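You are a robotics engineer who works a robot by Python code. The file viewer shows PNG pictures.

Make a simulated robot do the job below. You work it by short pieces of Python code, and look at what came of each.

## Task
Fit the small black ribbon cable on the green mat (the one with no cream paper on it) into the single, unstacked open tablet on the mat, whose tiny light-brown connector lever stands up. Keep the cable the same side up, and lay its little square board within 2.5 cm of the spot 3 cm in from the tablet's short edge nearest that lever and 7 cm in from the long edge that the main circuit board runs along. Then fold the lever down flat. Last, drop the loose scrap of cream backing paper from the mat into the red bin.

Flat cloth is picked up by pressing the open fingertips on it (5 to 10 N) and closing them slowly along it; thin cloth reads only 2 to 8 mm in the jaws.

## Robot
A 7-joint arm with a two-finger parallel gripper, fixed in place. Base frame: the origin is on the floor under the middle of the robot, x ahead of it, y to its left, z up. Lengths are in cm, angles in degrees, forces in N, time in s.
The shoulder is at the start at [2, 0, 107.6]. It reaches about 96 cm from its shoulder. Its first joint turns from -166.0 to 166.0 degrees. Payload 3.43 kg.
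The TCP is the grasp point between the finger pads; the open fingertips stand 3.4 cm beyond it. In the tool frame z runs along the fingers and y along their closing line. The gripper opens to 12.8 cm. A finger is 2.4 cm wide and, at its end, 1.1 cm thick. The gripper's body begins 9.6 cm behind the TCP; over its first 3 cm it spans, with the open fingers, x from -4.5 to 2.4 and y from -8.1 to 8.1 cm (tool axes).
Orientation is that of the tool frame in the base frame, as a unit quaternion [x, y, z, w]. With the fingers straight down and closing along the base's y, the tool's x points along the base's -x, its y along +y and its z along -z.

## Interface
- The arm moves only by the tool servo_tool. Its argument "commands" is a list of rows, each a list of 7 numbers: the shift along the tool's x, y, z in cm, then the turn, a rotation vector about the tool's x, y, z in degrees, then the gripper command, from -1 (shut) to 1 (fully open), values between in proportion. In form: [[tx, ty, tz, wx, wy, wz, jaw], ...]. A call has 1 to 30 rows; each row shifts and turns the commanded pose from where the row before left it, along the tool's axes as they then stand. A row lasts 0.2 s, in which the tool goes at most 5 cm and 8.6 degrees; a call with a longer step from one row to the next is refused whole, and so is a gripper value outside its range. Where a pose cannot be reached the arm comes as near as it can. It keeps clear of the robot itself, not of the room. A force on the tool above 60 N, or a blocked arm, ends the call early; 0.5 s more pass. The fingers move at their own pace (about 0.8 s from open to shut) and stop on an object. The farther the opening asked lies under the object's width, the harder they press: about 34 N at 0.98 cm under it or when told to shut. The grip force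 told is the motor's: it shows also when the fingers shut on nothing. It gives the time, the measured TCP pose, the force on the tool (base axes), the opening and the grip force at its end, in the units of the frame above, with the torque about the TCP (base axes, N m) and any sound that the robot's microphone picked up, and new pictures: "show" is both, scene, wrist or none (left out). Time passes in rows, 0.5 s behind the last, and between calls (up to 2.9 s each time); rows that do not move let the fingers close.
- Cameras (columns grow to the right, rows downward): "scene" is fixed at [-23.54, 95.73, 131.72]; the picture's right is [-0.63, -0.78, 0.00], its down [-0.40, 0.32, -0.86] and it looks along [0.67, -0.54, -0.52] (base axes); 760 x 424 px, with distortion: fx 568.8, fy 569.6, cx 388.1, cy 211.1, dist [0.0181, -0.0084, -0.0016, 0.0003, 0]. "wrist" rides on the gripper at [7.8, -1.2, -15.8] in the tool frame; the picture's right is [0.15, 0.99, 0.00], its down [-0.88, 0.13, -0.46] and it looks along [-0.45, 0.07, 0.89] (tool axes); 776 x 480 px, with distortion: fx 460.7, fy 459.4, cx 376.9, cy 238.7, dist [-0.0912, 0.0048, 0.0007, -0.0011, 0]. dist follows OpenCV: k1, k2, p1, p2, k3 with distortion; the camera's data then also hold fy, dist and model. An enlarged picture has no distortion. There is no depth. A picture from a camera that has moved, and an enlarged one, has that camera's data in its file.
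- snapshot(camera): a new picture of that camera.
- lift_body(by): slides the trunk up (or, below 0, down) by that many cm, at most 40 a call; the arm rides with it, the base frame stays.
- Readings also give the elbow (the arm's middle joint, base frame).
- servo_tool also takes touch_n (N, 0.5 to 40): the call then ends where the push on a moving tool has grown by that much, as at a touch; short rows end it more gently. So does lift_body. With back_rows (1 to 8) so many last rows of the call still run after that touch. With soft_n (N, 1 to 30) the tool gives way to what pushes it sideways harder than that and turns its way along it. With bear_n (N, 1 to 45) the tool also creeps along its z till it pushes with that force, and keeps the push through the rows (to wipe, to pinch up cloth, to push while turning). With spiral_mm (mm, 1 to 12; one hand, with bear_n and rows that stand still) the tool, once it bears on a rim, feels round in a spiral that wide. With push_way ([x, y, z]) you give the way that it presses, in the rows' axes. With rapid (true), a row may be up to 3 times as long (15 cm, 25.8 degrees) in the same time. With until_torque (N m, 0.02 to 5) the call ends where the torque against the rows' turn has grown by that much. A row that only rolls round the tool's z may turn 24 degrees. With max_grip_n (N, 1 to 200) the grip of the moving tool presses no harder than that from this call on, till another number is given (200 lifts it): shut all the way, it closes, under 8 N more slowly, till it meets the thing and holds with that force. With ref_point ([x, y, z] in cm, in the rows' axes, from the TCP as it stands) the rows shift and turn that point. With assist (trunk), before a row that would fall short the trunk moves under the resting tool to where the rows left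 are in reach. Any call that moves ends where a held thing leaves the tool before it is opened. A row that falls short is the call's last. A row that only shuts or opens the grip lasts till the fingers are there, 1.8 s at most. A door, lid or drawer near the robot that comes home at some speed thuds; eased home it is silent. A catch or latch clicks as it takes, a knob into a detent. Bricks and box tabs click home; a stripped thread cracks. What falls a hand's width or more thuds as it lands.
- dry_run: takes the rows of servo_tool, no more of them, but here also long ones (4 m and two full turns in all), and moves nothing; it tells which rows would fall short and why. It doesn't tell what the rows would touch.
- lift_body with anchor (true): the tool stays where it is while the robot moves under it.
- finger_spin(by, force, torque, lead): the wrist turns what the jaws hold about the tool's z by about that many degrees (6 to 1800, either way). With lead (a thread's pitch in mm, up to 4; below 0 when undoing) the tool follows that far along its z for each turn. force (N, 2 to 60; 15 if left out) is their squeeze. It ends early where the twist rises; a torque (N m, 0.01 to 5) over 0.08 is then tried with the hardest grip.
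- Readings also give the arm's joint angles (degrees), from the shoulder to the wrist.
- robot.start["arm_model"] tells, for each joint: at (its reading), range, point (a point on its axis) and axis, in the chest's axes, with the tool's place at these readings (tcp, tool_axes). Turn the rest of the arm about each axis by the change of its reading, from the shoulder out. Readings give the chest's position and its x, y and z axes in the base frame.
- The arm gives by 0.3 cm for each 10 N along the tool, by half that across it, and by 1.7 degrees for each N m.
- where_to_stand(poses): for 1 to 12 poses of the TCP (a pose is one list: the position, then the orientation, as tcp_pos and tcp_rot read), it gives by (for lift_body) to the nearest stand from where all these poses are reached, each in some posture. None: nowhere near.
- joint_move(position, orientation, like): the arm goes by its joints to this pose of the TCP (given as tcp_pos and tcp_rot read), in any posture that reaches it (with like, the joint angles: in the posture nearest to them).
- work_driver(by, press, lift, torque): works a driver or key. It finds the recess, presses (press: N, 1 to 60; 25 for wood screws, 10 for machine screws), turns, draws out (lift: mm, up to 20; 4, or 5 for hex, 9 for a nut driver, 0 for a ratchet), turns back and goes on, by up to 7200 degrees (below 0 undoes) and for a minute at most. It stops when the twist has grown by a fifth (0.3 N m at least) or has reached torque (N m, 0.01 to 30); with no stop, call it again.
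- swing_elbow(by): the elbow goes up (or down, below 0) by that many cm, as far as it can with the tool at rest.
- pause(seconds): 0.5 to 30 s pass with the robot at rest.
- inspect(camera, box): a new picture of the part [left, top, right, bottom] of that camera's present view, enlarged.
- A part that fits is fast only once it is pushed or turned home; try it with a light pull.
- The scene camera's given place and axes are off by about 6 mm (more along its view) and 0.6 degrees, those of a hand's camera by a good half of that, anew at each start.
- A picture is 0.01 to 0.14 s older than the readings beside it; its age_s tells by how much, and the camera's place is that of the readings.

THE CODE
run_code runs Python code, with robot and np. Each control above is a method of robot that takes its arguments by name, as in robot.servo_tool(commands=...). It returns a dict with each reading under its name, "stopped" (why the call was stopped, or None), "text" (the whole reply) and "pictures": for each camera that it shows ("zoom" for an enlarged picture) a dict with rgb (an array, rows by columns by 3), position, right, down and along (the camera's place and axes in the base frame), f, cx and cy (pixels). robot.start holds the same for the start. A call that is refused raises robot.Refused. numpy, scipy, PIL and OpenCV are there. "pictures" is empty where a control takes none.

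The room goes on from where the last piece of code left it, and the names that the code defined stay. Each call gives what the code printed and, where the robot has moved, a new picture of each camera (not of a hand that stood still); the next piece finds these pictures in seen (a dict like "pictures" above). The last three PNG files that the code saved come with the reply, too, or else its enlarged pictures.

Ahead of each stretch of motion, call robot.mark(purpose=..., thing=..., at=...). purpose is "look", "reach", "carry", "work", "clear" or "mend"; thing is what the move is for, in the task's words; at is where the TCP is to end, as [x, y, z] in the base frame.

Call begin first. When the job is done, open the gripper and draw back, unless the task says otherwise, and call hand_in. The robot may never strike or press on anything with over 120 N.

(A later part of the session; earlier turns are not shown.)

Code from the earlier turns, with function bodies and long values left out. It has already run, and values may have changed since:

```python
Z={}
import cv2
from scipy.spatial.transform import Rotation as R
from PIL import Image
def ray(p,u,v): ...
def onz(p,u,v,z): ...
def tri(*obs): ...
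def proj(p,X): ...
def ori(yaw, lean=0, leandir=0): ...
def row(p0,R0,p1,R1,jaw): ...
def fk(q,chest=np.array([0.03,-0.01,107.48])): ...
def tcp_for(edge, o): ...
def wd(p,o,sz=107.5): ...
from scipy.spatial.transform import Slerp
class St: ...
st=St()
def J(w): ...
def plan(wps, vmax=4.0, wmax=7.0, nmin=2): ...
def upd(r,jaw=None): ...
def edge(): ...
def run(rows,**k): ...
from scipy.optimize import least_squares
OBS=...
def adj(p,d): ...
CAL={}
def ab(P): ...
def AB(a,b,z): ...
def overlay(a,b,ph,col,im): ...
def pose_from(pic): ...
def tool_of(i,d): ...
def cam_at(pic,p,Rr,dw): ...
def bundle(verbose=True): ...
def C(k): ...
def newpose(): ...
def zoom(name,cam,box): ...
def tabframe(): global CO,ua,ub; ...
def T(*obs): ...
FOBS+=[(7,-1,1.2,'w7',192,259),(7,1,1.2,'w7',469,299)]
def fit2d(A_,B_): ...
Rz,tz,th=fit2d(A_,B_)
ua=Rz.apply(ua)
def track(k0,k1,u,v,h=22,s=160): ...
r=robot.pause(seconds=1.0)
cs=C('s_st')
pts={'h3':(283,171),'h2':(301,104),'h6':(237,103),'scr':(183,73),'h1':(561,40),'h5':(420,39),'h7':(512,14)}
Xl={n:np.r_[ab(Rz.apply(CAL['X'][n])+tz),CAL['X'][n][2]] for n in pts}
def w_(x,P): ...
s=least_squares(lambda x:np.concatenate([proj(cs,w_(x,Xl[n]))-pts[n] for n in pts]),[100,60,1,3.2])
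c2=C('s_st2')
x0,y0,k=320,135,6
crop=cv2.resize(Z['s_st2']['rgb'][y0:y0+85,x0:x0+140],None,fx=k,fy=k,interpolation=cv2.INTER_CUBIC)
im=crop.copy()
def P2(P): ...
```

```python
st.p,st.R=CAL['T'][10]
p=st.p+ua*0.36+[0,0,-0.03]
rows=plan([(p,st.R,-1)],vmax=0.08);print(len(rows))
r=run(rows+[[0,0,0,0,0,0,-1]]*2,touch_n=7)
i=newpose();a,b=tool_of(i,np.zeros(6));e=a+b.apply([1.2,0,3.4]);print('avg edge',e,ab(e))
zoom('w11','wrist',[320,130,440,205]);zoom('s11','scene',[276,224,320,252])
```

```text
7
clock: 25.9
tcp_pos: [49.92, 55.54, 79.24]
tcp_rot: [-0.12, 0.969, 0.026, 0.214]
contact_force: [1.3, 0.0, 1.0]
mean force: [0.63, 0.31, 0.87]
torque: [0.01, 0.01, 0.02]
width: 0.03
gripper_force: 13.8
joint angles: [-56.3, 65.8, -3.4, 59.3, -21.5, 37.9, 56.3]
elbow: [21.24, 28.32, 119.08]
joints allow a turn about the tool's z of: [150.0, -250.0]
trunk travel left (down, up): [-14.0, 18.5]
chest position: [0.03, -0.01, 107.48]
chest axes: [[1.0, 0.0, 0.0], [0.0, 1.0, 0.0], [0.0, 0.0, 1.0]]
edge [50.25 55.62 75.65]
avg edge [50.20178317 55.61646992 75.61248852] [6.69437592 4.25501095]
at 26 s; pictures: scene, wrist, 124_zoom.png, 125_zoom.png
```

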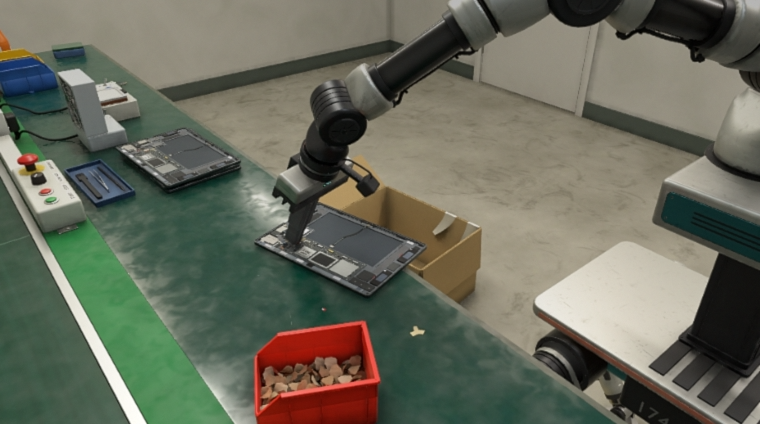

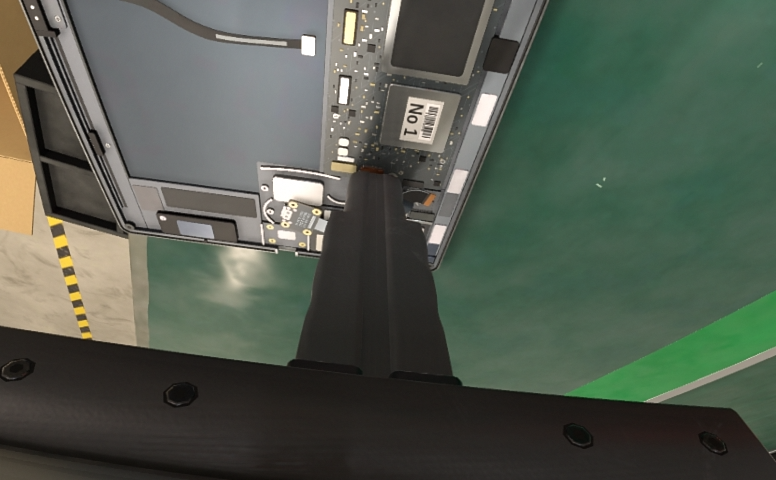

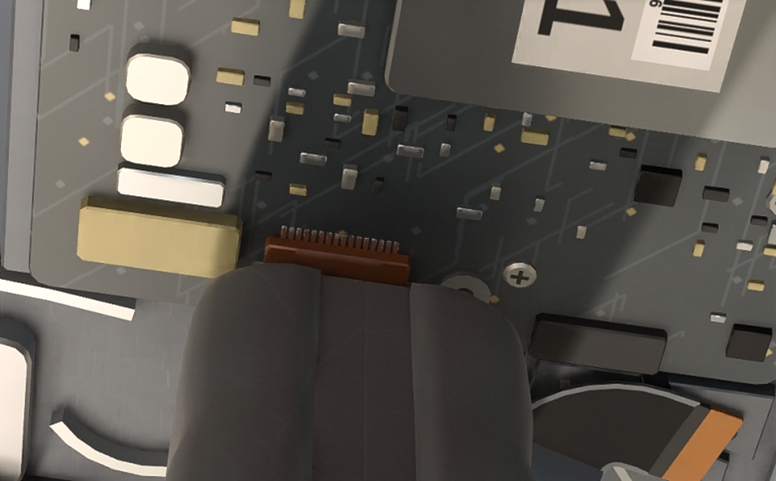

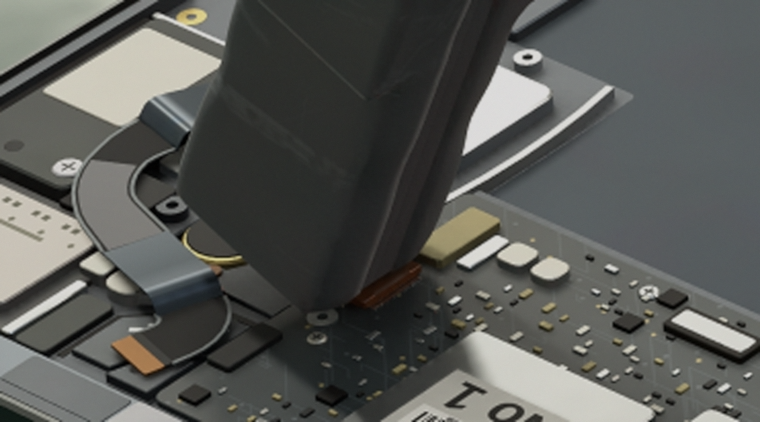

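```python
st.p,st.R=tool_of(11,np.zeros(6))
rows=plan([(st.p+ua*0.12+[0,0,-0.05],st.R,-1),(st.p+ua*0.16+[0,0,-0.24],st.R,-1)],vmax=0.07);print(len(rows))
r=run(rows+[[0,0,0,0,0,0,-1]]*2,touch_n=7)
i=newpose();a,b=tool_of(i,np.zeros(6));e=a+b.apply([1.2,0,3.4]);print('avg edge',e,ab(e))
zoom('w12','wrist',[320,130,440,205]);zoom('s12','scene',[276,224,320,252])
```

```text
7
clock: 27.9
tcp_pos: [49.81, 55.58, 79.27]
tcp_rot: [-0.12, 0.969, 0.027, 0.215]
contact_force: [0.3, 0.5, 4.8]
mean force: [1.33, 0.18, 4.53]
torque: [0.0, -0.05, -0.04]
width: 0.03
gripper_force: 14.3
joint angles: [-56.5, 65.6, -3.7, 59.8, -21.6, 37.3, 56.6]
elbow: [20.91, 28.58, 119.34]
joints allow a turn about the tool's z of: [150.0, -250.0]
trunk travel left (down, up): [-14.0, 18.5]
chest position: [0.01, -0.03, 107.49]
chest axes: [[1.0, 0.0, 0.0002], [0.0, 1.0, 0.0003], [-0.0002, -0.0003, 1.0]]
edge [50.15 55.67 75.68]
avg edge [50.14140263 55.67180922 75.58694624] [6.73913694 4.18642015]
at 28 s; pictures: scene, wrist, 129_zoom.png, 130_zoom.png
```

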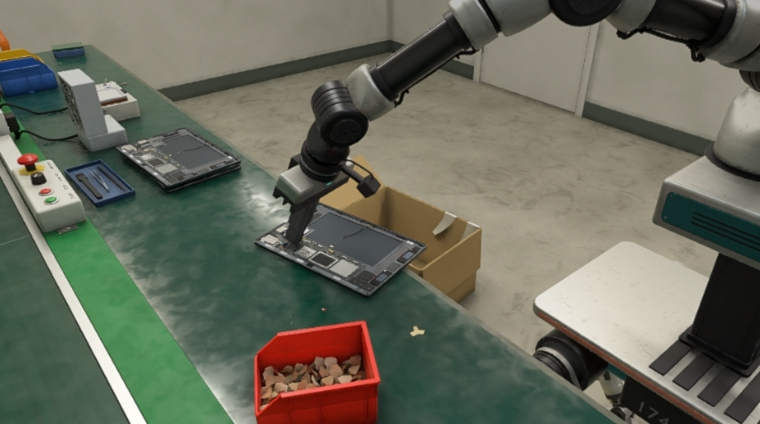

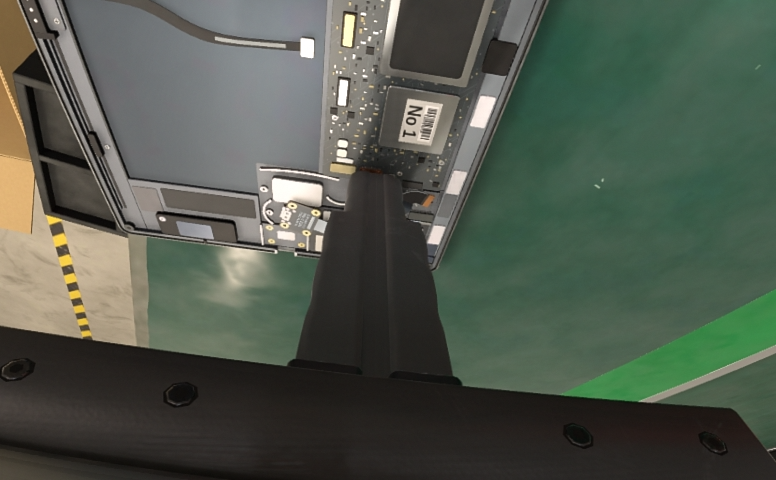

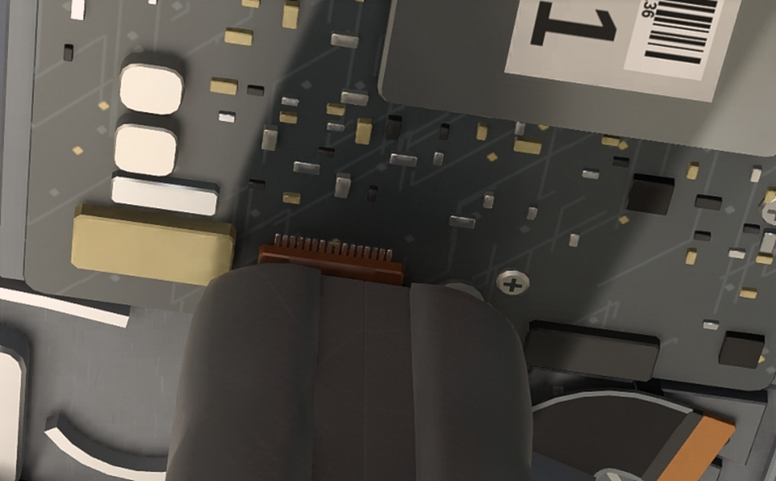

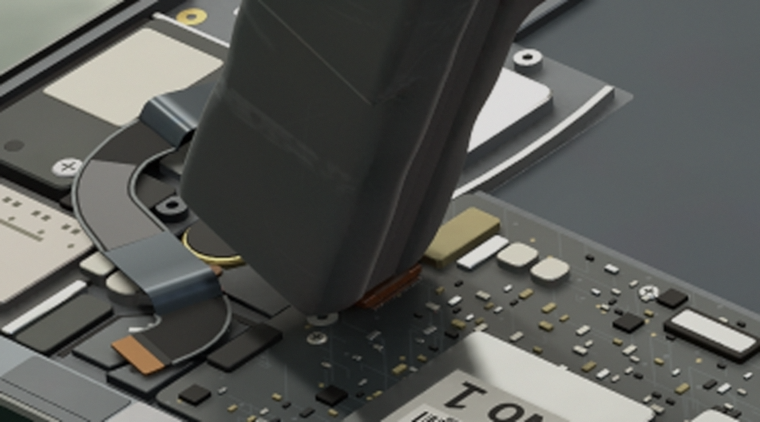

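```python
def crop(k,x0,y0,w,h,f,g=0.6):
    im=cv2.resize(Z[k]['rgb'][y0:y0+h,x0:x0+w],None,fx=f,fy=f,interpolation=cv2.INTER_CUBIC);return (255*(im/255)**g).astype(np.uint8)
OBS['n_sc2']+=[('w11',520,275),('w12',513,283)]
bundle(False)
print('h3',CAL['X']['n_h3'],ab(CAL['X']['n_h3']))
zc=CAL['X']['n_h3'][2]+0.16
outs=[]
for k,x0,y0,w,h,f in [('s12',330,240,130,90,7),('w12',240,215,182,90,5)]:
    im=crop(k,x0,y0,w,h,f);im0=im.copy()
    for z,col in [(zc-0.05,(0,255,0)),(zc-0.12,(0,128,255))]:
        cv2.polylines(im,[np.array([(proj(C(k),AB(a,b,z))-[x0,y0]+.5)*f for a,b in [(6.6,3.88),(6.87,3.88),(6.87,4.86),(6.6,4.86)]]).astype(np.int32)],False,col,1)
    Image.fromarray(np.vstack([im0,im])).save(k+'.png')
```

```text
cost 24.37946938493318 
ds [-0.24 -0.31  0.73 -0.06  0.63  0.43] 
dw [ 0.22 -0.04  0.77 -0.01  0.08 -0.06] 
df [-0.01  0.07 -0.  ] zm 74.97
[[-0.02 -0.03  0.04 -0.02 -0.01  0.07]
 [-0.    0.01  0.01  0.   -0.   -0.01]
 [ 0.08 -0.05  0.09  0.04 -0.03 -0.01]
 [-0.02 -0.04 -0.03  0.    0.    0.  ]
 [-0.03  0.05  0.01  0.02  0.01 -0.04]
 [ 0.02  0.02 -0.05 -0.02  0.02 -0.01]
 [-0.   -0.    0.    0.   -0.    0.  ]
 [ 0.   -0.04 -0.03 -0.   -0.    0.02]
 [ 0.02  0.03 -0.02 -0.01  0.01 -0.02]
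 [-0.08  0.01  0.    0.    0.02  0.06]
 [ 0.03 -0.02 -0.05  0.01 -0.02 -0.08]
 [-0.01  0.05  0.01 -0.01 -0.    0.  ]
 [-0.    0.02  0.   -0.   -0.    0.  ]]
h3 [50.1655404  56.36431303 75.46817175] [6.54392423 3.52156215]
at 28 s; pictures: s12.png, w12.png
```

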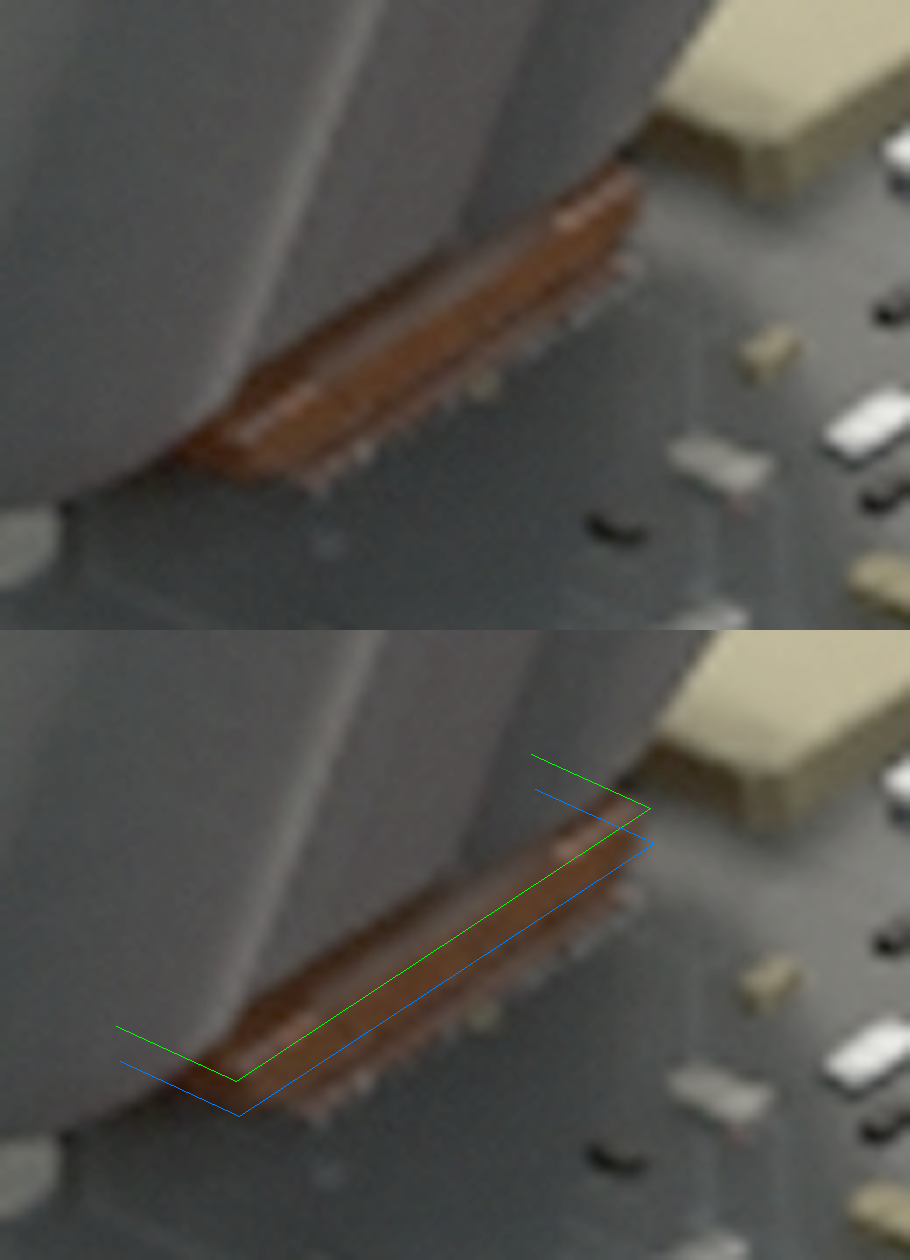

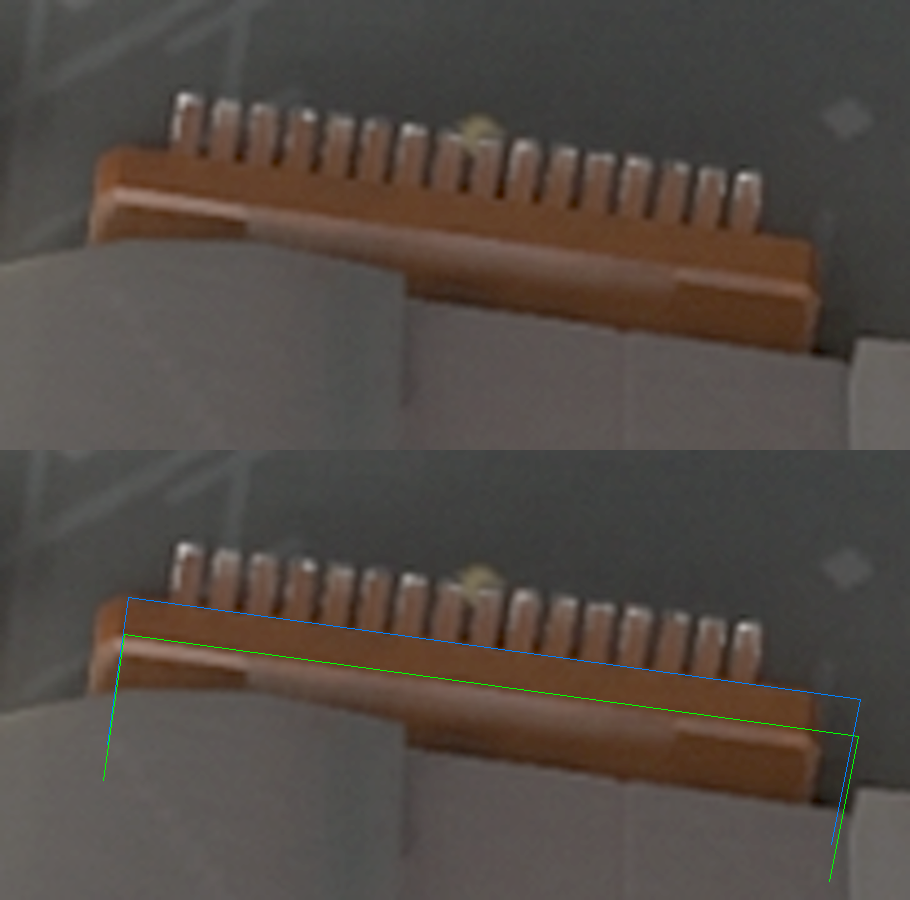

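```python
st.p,st.R=CAL['T'][12]
p=st.p+[0,0,2.6]
robot.mark(purpose='clear',thing='connector lever',at=[float(a) for a in p])
r=run(plan([(p,st.R,-1)],vmax=1.0))
i=newpose()
zoom('w13','wrist',[310,95,430,170]);zoom('s13','scene',[280,232,312,250])
Image.fromarray(Z['w13']['rgb']).save('a.png');Image.fromarray(Z['s13']['rgb']).save('b.png');Image.fromarray(crop('s13',310,170,160,110,5,0.8)).save('c.png')
```

```text
clock: 29.3
tcp_pos: [49.61, 55.63, 81.47]
tcp_rot: [-0.12, 0.969, 0.027, 0.213]
contact_force: [0.1, 0.4, 0.1]
torque: [0.02, -0.02, 0.03]
width: 0.03
gripper_force: 13.6
joint angles: [-56.3, 63.2, -3.2, 60.5, -21.1, 39.2, 55.6]
elbow: [20.88, 27.84, 120.74]
joints allow a turn about the tool's z of: [150.0, -250.0]
trunk travel left (down, up): [-14.0, 18.5]
chest position: [0.03, -0.01, 107.48]
chest axes: [[1.0, 0.0, 0.0], [0.0, 1.0, 0.0], [0.0, 0.0, 1.0]]
edge [49.94 55.72 77.88]
at 29 s; pictures: scene, wrist, a.png, b.png, c.png
```

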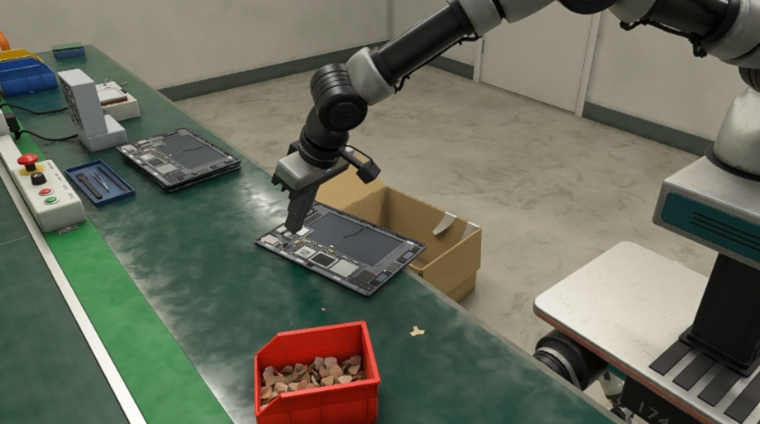

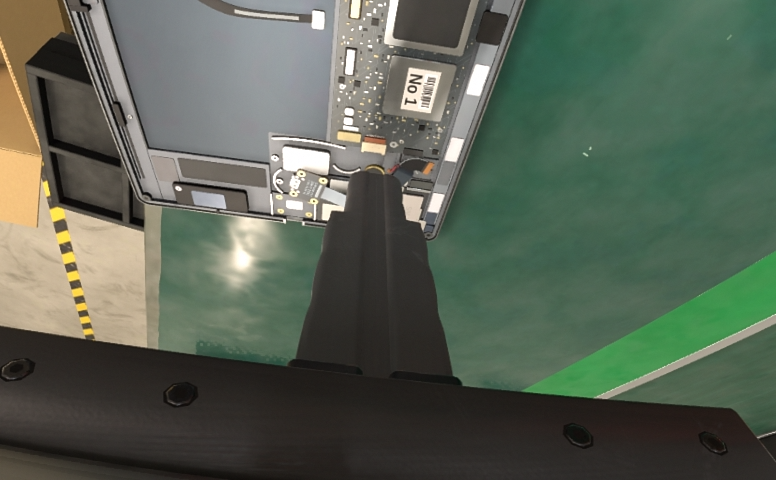

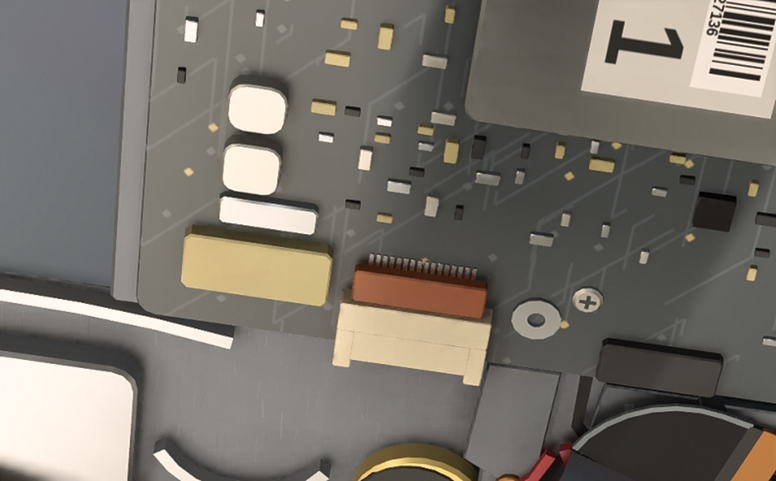

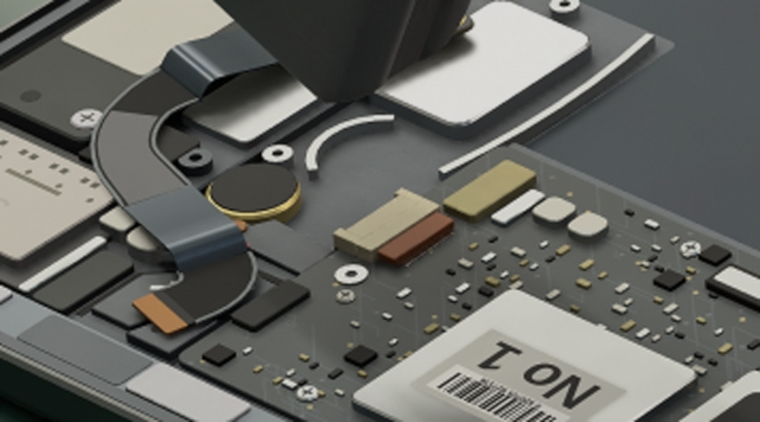

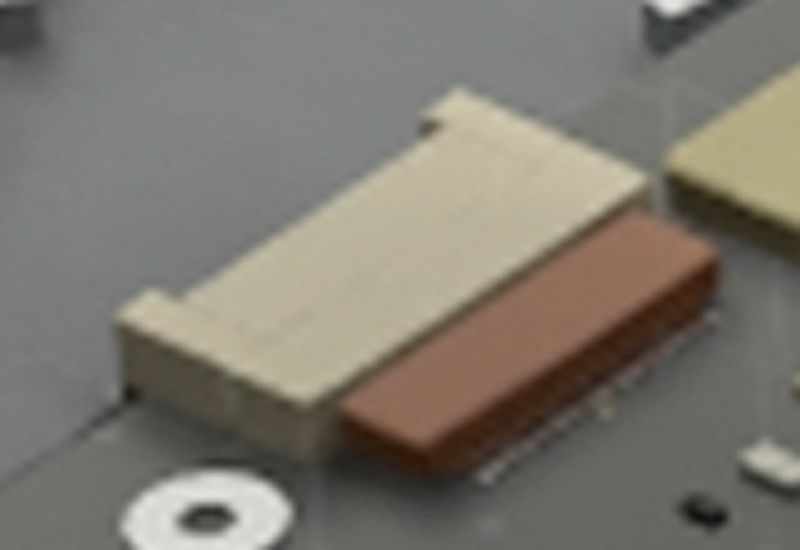

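```python
X=CAL['X'];SP=[X['m_p%d'%i] for i in (1,2,3,4)]
tb=[np.array(T(('w_scrap',*a),('s_scrap',*b))[0]) for a,b in [((329,266),(339,174)),((311,253),(363,169))]];print(np.round(SP,2),tb)
BIN=[onz(C('s_bin'),u,v,X['bin1'][2]) for u,v in [(540,58),(229,100),(242,315),(593,268)]];print('bin',np.round(BIN,1))
dx=SP[2]-SP[1];dx[2]=0;dx/=np.linalg.norm(dx);yawS=np.degrees(np.arctan2(dx[1],dx[0]));dy=np.array([-dx[1],dx[0],0]);print(yawS)
loc=np.array([[(q-SP[1])@dx,(q-SP[1])@dy] for q in SP+tb]);print(loc.round(2))
sc=SP[1]+dx*loc[2,0]/2+dy*loc[:,1].min()/2;print(sc)
oS=ori(yawS)
st.p,st.R=tool_of(13,np.zeros(6))
pS=np.array([sc[0],sc[1],CAL['zm']+3.4])
sl=Slerp([0,1],R.concatenate([st.R,oS]))
wps=[(st.p+[-5,-0.3,2.5],sl(0.17),J(0.6)),(pS+[3,0.2,4.8],sl(0.9),J(3.2)),(pS+[0,0,2.2],oS,J(3.2))]
rows=plan(wps,vmax=3.2,wmax=7);dr=robot.dry_run(commands=rows)['text'];print(len(rows),dr)
if dr.startswith('every'):
    robot.mark(purpose='reach',thing='scrap of cream backing paper',at=[float(a) for a in pS])
    r=run(rows)
    i=newpose();a,b=tool_of(i,np.zeros(6));print(i,'tip',a+b.apply([0,0,3.4]),np.degrees((oS.inv()*b).as_rotvec()))
    zoom('w14','wrist',[305,120,445,215]);zoom('s14','scene',[385,300,450,350])
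```

```text
[[20.55 52.98 74.97]
 [20.18 53.64 74.96]
 [20.79 54.96 74.97]
 [21.55 54.89 74.97]] [array([22.04, 53.72, 75.14]), array([21.91, 53.43, 75.16])]
bin [[20.9 63.2 82.4]
 [26.  72.8 82.4]
 [17.6 77.3 82.4]
 [12.1 67.8 82.4]]
65.09699241612539
[[-0.44 -0.62]
 [ 0.    0.  ]
 [ 1.46 -0.  ]
 [ 1.71 -0.72]
 [ 0.86 -1.66]
 [ 0.54 -1.66]]
[21.23692784 53.95264155 74.96414823]
12 every row is in reach
clock: 32.2
tcp_pos: [21.4, 54.05, 80.52]
tcp_rot: [-0.536, 0.844, 0.0, 0.003]
contact_force: [-0.2, -0.4, 0.2]
torque: [0.02, -0.02, 0.02]
width: 3.09
gripper_force: 0.0
joint angles: [-57.9, 51.9, 19.0, 84.8, -21.0, 46.6, 19.6]
elbow: [17.2, 26.55, 127.19]
joints allow a turn about the tool's z of: [200.0, -220.0]
trunk travel left (down, up): [-14.0, 18.5]
chest position: [0.03, -0.01, 107.48]
chest axes: [[1.0, 0.0, 0.0], [0.0, 1.0, 0.0], [0.0, 0.0, 1.0]]
edge [20.91 52.97 77.11]
14 tip [21.28869649 53.95052199 77.05304157] [ 0.15681504 -0.28594218  0.22535801]
at 32 s; pictures: scene, wrist, 140_zoom.png, 141_zoom.png
```

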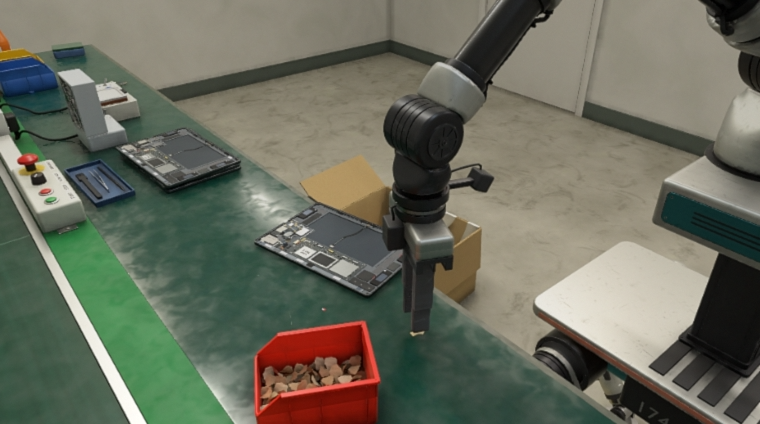

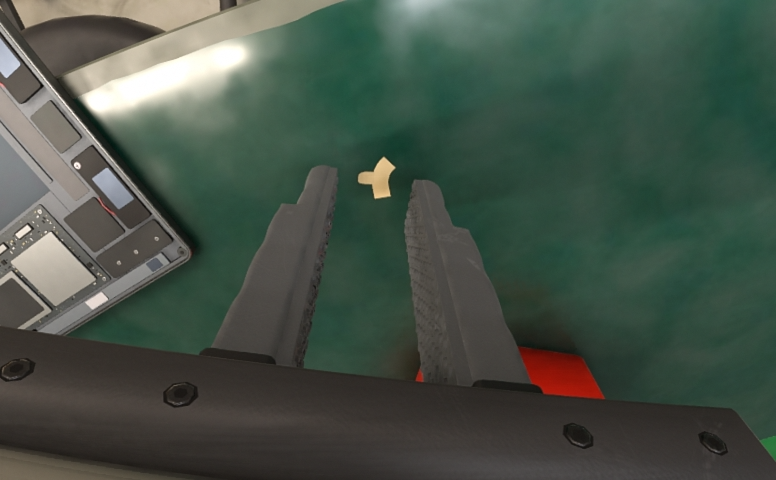

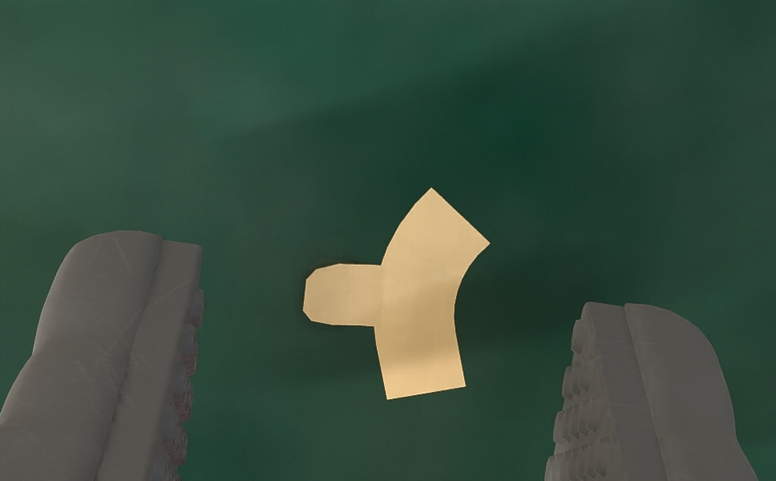

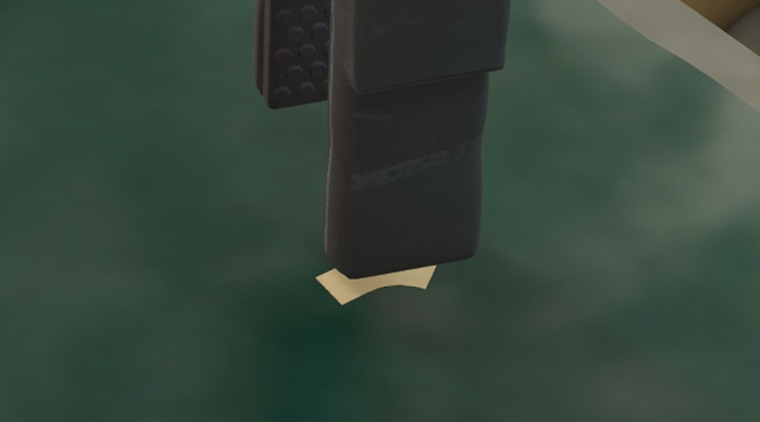

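```python
for n,uv in {'m_p1':(431,187),'m_p2':(490,243),'m_p3':(466,386),'m_p4':(387,400)}.items(): OBS[n].append(('w14',*uv))
FOBS+=[(14,-1,-1.2,'s14',269,110)]
bundle(False);X=CAL['X']
st.p,st.R=CAL['T'][14]
sc=(X['m_p2']+X['m_p3'])/2-0.83*dy;print(sc,st.p+st.R.apply([0,0,3.4]))
pS=np.array([sc[0],sc[1],CAL['zm']+3.4])
rows=plan([(pS+[0,0,0.25],oS,J(3.2))],vmax=0.45)+[[0,0,0.07,0,0,0,J(3.2)]]*9
r=run(rows,touch_n=3)
i=newpose();a,b=tool_of(i,np.zeros(6));print(i,'tip',a+b.apply([0,0,3.4]),np.degrees((oS.inv()*b).as_rotvec()))
zoom('w15','wrist',[305,150,445,245]);zoom('s15','scene',[385,305,450,355])
```

```text
cost 27.81004258182383 
ds [-0.2  -0.28  0.63 -0.03  0.62  0.41] 
dw [ 0.22 -0.03  0.74 -0.02  0.09 -0.09] 
df [-0.01  0.08 -0.01] zm 74.95
[[-0.04 -0.06  0.06 -0.01 -0.    0.06]
 [-0.02  0.01 -0.    0.   -0.   -0.01]
 [ 0.06 -0.05  0.07  0.04 -0.03 -0.02]
 [-0.03 -0.04 -0.05  0.    0.01  0.  ]
 [-0.03  0.04  0.    0.02  0.02 -0.04]
 [ 0.02  0.02 -0.06 -0.02  0.02 -0.02]
 [ 0.    0.    0.    0.    0.    0.  ]
 [-0.   -0.04 -0.03 -0.    0.    0.02]
 [ 0.02  0.03 -0.02 -0.01  0.01 -0.02]
 [-0.09  0.    0.    0.    0.02  0.06]
 [ 0.03 -0.03 -0.05  0.01 -0.02 -0.08]
 [-0.01  0.04  0.01 -0.   -0.    0.  ]
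 [-0.01  0.01 -0.   -0.    0.    0.  ]
 [-0.    0.    0.    0.    0.   -0.  ]
 [ 0.08  0.06  0.06  0.01 -0.02  0.  ]]
[21.21021152 53.92801439 74.95169903] [21.3708857  54.0132247  77.11327387]
clock: 35.4
tcp_pos: [21.12, 53.89, 78.42]
tcp_rot: [-0.54, 0.842, -0.002, -0.001]
contact_force: [0.7, -0.3, -0.7]
torque: [-0.03, 0.01, -0.01]
width: 3.09
gripper_force: 0.1
joint angles: [-58.2, 54.1, 18.6, 84.4, -21.4, 45.2, 19.5]
elbow: [17.08, 26.71, 125.95]
joints allow a turn about the tool's z of: [200.0, -220.0]
trunk travel left (down, up): [-14.0, 18.5]
chest position: [0.03, -0.01, 107.48]
chest axes: [[1.0, 0.0, 0.0], [0.0, 1.0, 0.0], [0.0, 0.0, 1.0]]
stopped in row 14: the force on the tool changed by as much as was asked; the commanded pose now lies on the row's line, as far along as the tool got
edge [20.62 52.78 75.02]
15 tip [21.11989816 53.84232516 74.9446109 ] [ 0.07966092  0.29588716 -0.21524717]
at 35 s; pictures: scene, wrist, 145_zoom.png, 146_zoom.png
```

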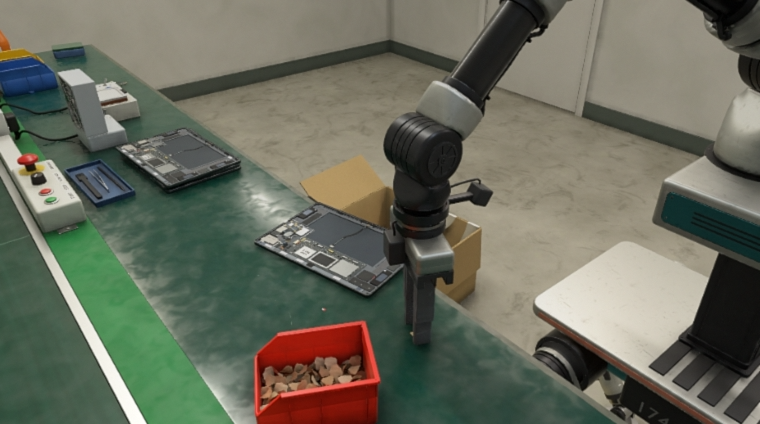

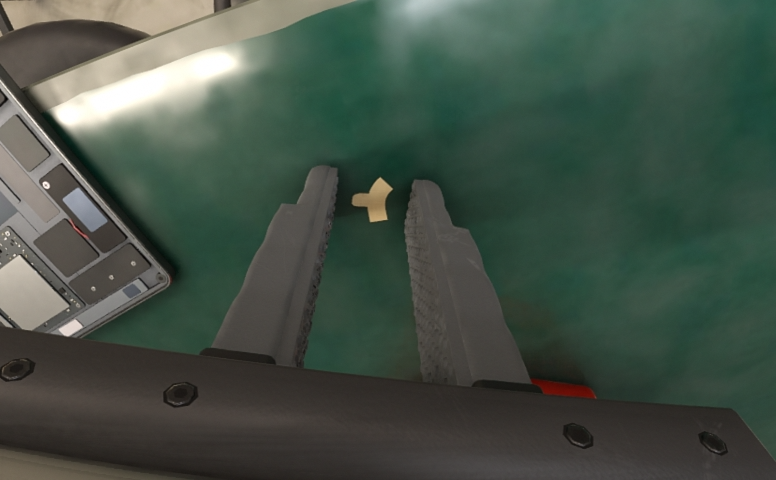

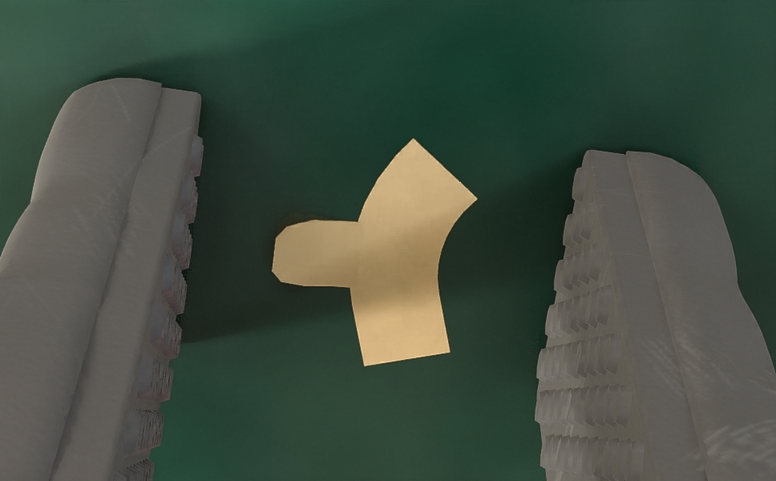

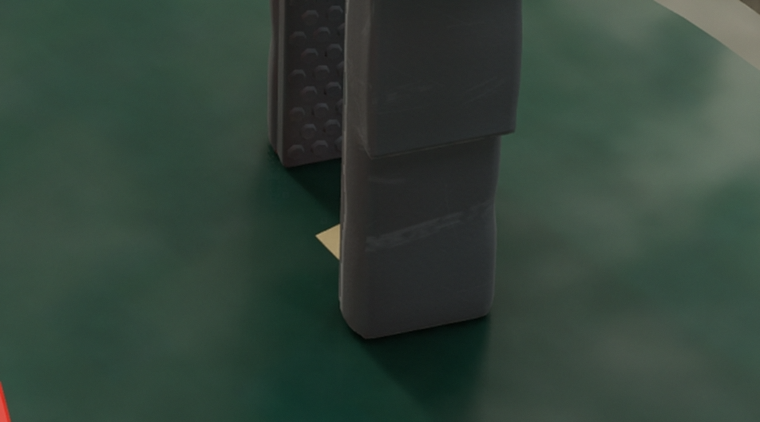

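```python
rows=[[0,0,0,0,0,0,J(3.2)]]*3+[[0,0,0,0,0,0,-1]]*4
r=run(rows,bear_n=3,max_grip_n=7)
i=newpose()
zoom('w16','wrist',[305,150,445,245]);zoom('s16','scene',[385,305,450,355])
```

```text
clock: 38.8
tcp_pos: [21.33, 54.0, 78.4]
tcp_rot: [-0.54, 0.842, -0.001, 0.0]
contact_force: [0.5, 0.2, 2.5]
mean force: [0.19, -0.49, 2.65]
torque: [0.0, -0.04, 0.01]
width: 0.0
gripper_force: 9.9
joint angles: [-58.2, 54.1, 18.5, 84.5, -21.4, 44.9, 19.5]
elbow: [17.64, 27.12, 125.83]
joints allow a turn about the tool's z of: [200.0, -220.0]
trunk travel left (down, up): [-14.0, 18.5]
chest position: [0.03, -0.02, 107.48]
chest axes: [[1.0, 0.0, 0.0], [0.0, 1.0, 0.0002], [0.0, -0.0002, 1.0]]
edge [20.83 52.9  75.  ]
at 39 s; pictures: scene, wrist, 150_zoom.png, 151_zoom.png
```

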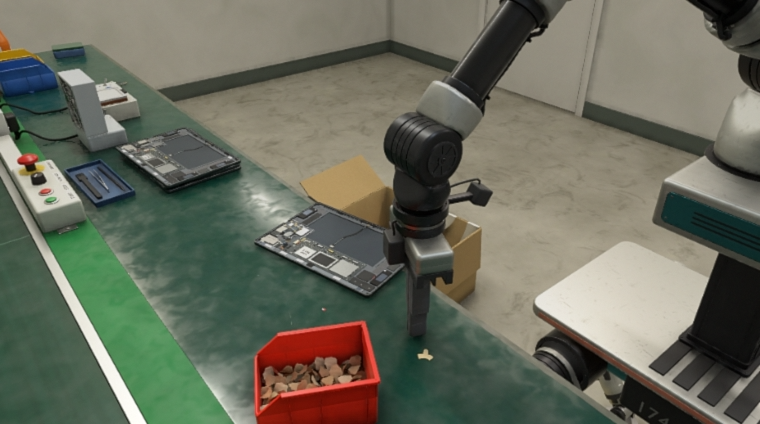

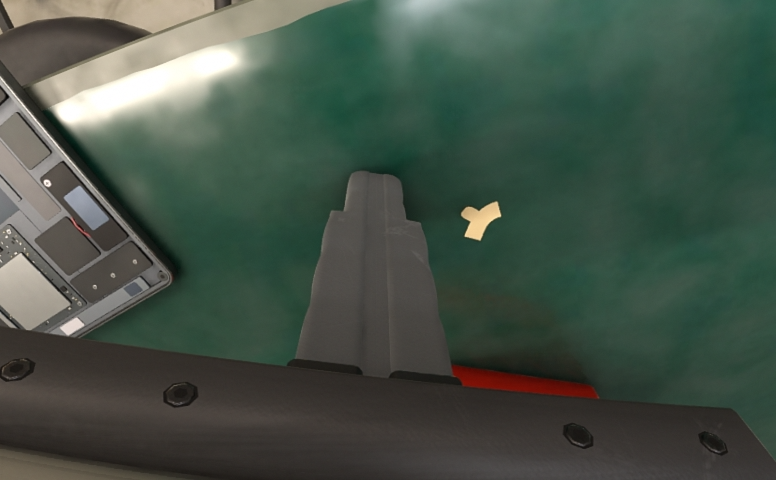

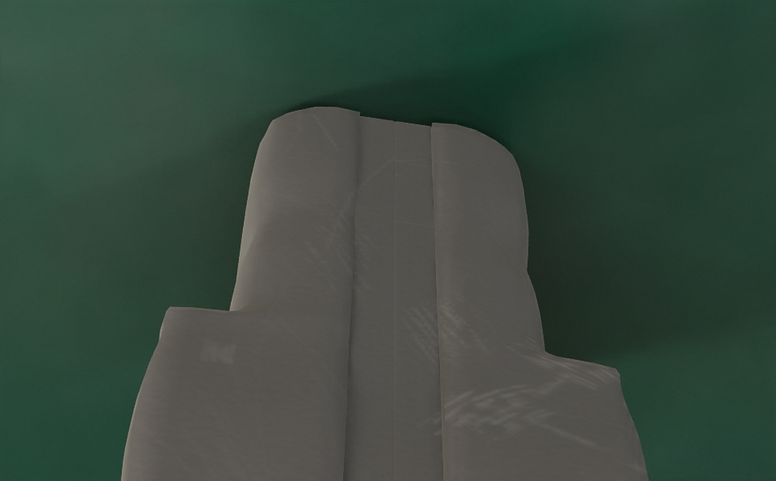

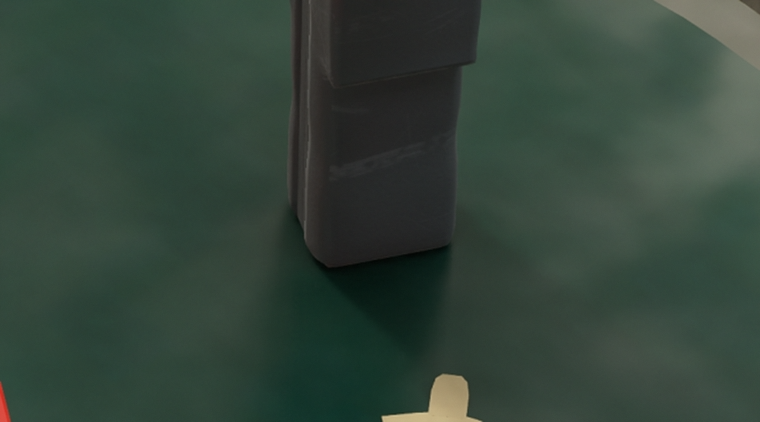

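```python
zoom('w16b','wrist',[440,190,520,250]);zoom('s16b','scene',[408,343,444,367])
```

```text
at 39 s; pictures: 153_zoom.png, 154_zoom.png
```

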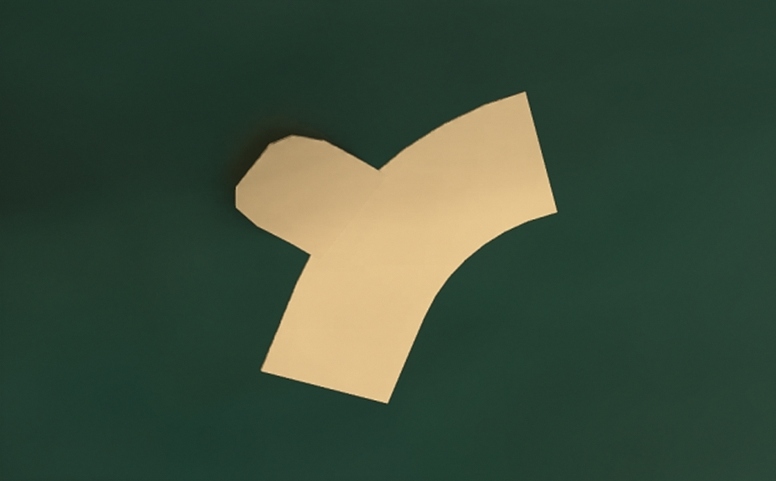

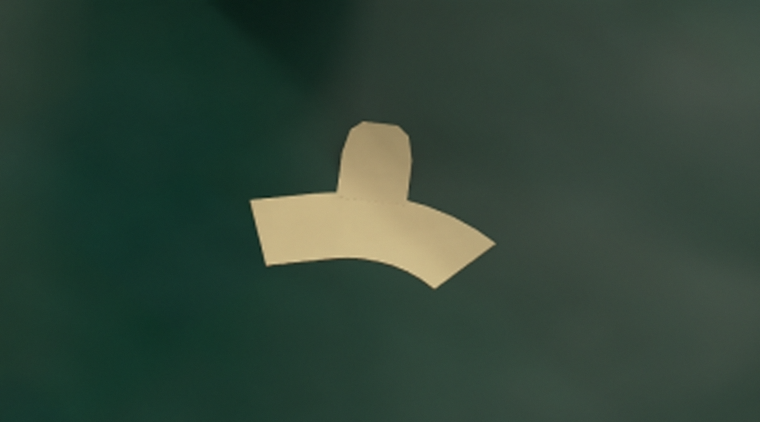

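```python
for n,(a,b) in {'m_q1':((526,92),(496,243)),'m_q2':((557,212),(435,289)),'m_q3':((388,403),(266,265.5)),'m_q4':((261,371),(250,200))}.items(): OBS[n]=[('w16b',*a),('s16b',*b)]
for n,uv in {'m_p1':(414,138),'m_p2':(478,199),'m_p3':(451,352),'m_p4':(364,366)}.items(): OBS[n].append(('w15',*uv))
FOBS+=[(15,-1,-1.2,'s15',283,168)]
bundle(False);X=CAL['X']
for n in ['m_q1','m_q2','m_q3','m_q4']: print(n,X[n].round(3))
TB={}
for n,(a,b) in {'baseR':((379,170),(407,201)),'baseL':((310,255),(337,192)),'midR':((325,141),(412,160)),'midL':((258,227),(342,153)),'shR':((292,135),(409,136)),'shL':((236,208),(351,129)),'endR':((270,145),(398,125.5)),'endL':((236,187),(364,121.5))}.items():
    t=T(('w16b',*a),('s16b',*b));TB[n]=np.array(t[0]);print(n,t[:2])
for i in (15,16): a,b=CAL['T'][i];print(a+b.apply([0,0,3.4]),b.apply([0,0,1]))
```

```text
cost 28.691158560648656 
ds [-0.21 -0.25  0.61 -0.02  0.63  0.43] 
dw [ 0.22 -0.03  0.73 -0.03  0.08 -0.09] 
df [-0.01  0.08 -0.01] zm 74.95
[[-0.04 -0.05  0.06 -0.02 -0.    0.06]
 [-0.02  0.01 -0.    0.   -0.   -0.01]
 [ 0.06 -0.05  0.06  0.04 -0.03 -0.02]
 [-0.04 -0.04 -0.05  0.    0.01  0.  ]
 [-0.03  0.04  0.    0.02  0.02 -0.04]
 [ 0.02  0.02 -0.06 -0.02  0.02 -0.02]
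 [-0.   -0.   -0.   -0.   -0.    0.  ]
 [-0.   -0.04 -0.03 -0.    0.    0.02]
 [ 0.02  0.03 -0.02 -0.01  0.01 -0.02]
 [-0.09  0.    0.    0.    0.02  0.06]
 [ 0.03 -0.03 -0.05  0.01 -0.02 -0.08]
 [-0.01  0.04  0.01 -0.   -0.    0.  ]
 [-0.01  0.01 -0.   -0.    0.    0.  ]
 [-0.   -0.    0.    0.    0.   -0.  ]
 [ 0.08  0.07  0.06  0.01 -0.02  0.01]
 [ 0.01  0.    0.02  0.   -0.   -0.  ]
 [ 0.01 -0.02 -0.    0.   -0.   -0.  ]]
m_q1 [16.012 55.497 74.954]
m_q2 [15.961 56.265 74.949]
m_q3 [17.083 57.193 74.947]
m_q4 [17.742 56.787 74.949]
baseR ([16.87, 55.74, 74.94], [0.0, 0.0])
baseL ([17.33, 56.14, 74.95], [0.0, 0.0])
midR ([17.13, 55.44, 75.04], [0.0, 0.0])
midL ([17.59, 55.85, 75.03], [0.0, 0.0])
shR ([17.31, 55.32, 75.11], [0.0, 0.0])
shL ([17.69, 55.66, 75.12], [0.0, 0.0])
endR ([17.44, 55.33, 75.14], [0.0, 0.0])
endL ([17.66, 55.52, 75.14], [0.0, 0.0])
[21.13100087 53.84282626 74.9625884 ] [-8.53734552e-04 -5.25381580e-03 -9.99985834e-01]
[21.24380744 53.9056101  74.97050693] [ 2.21559725e-04 -6.11547851e-04 -9.99999788e-01]
at 39 s; pictures: none, as the robot has not moved
```

```python
tb0=(TB['baseR']+TB['baseL'])/2
wv=(TB['baseL']-TB['baseR'])+(TB['midL']-TB['midR']);wv[2]=0;wv/=np.linalg.norm(wv);td=np.array([wv[1],-wv[0],0])
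yawT=np.degrees(np.arctan2(-td[1],-td[0]));print(yawT)
oT=ori(yawT);pT=tb0+1.26*td;pT[2]=CAL['zm']+3.4
st.p,st.R=CAL['T'][16];st.p=st.p-[0,0,0.08]
sl=Slerp([0,1],R.concatenate([st.R,oT]))
wps=[(st.p+[0,0,1.0],st.R,-1),((st.p+pT)/2+[0,0,1.8],sl(0.5),J(1.3)),(pT+[0,0,1.1],sl(0.95),J(1.8)),(pT+[0,0,0.6],oT,J(1.8))]
rows=plan(wps,vmax=0.7,wmax=7);dr=robot.dry_run(commands=rows)['text'];print(len(rows),dr)
if dr.startswith('every'):
    robot.mark(purpose='mend',thing='scrap of cream backing paper',at=[float(a) for a in pT])
    r=run(rows)
    i=newpose();a,b=tool_of(i,np.zeros(6));print(i,'tip',a+b.apply([0,0,3.4]),pT,np.degrees((oT.inv()*b).as_rotvec()))
    zoom('w17','wrist',[305,160,445,255]);zoom('s17','scene',[398,330,450,366])
```

```text
131.36181342213547
14 every row is in reach
clock: 41.9
tcp_pos: [17.84, 55.02, 79.06]
tcp_rot: [0.911, -0.411, 0.001, 0.003]
contact_force: [0.1, 0.2, -0.1]
torque: [0.0, 0.01, 0.0]
width: 1.77
gripper_force: 0.0
joint angles: [-53.3, 57.1, 32.3, 84.0, -36.2, 49.9, -33.7]
elbow: [19.85, 26.6, 124.47]
joints allow a turn about the tool's z of: [260.0, -150.0]
trunk travel left (down, up): [-14.0, 18.5]
chest position: [0.03, -0.01, 107.48]
chest axes: [[1.0, 0.0, 0.0], [0.0, 1.0, 0.0], [0.0, 0.0, 1.0]]
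edge [18.63 54.1  75.67]
17 tip [17.82567609 54.95733813 75.51517718] [17.93262285 54.99430491 78.34880118] [-0.15867434  0.34849957 -0.08567575]
at 42 s; pictures: scene, wrist, 158_zoom.png, 159_zoom.png
```

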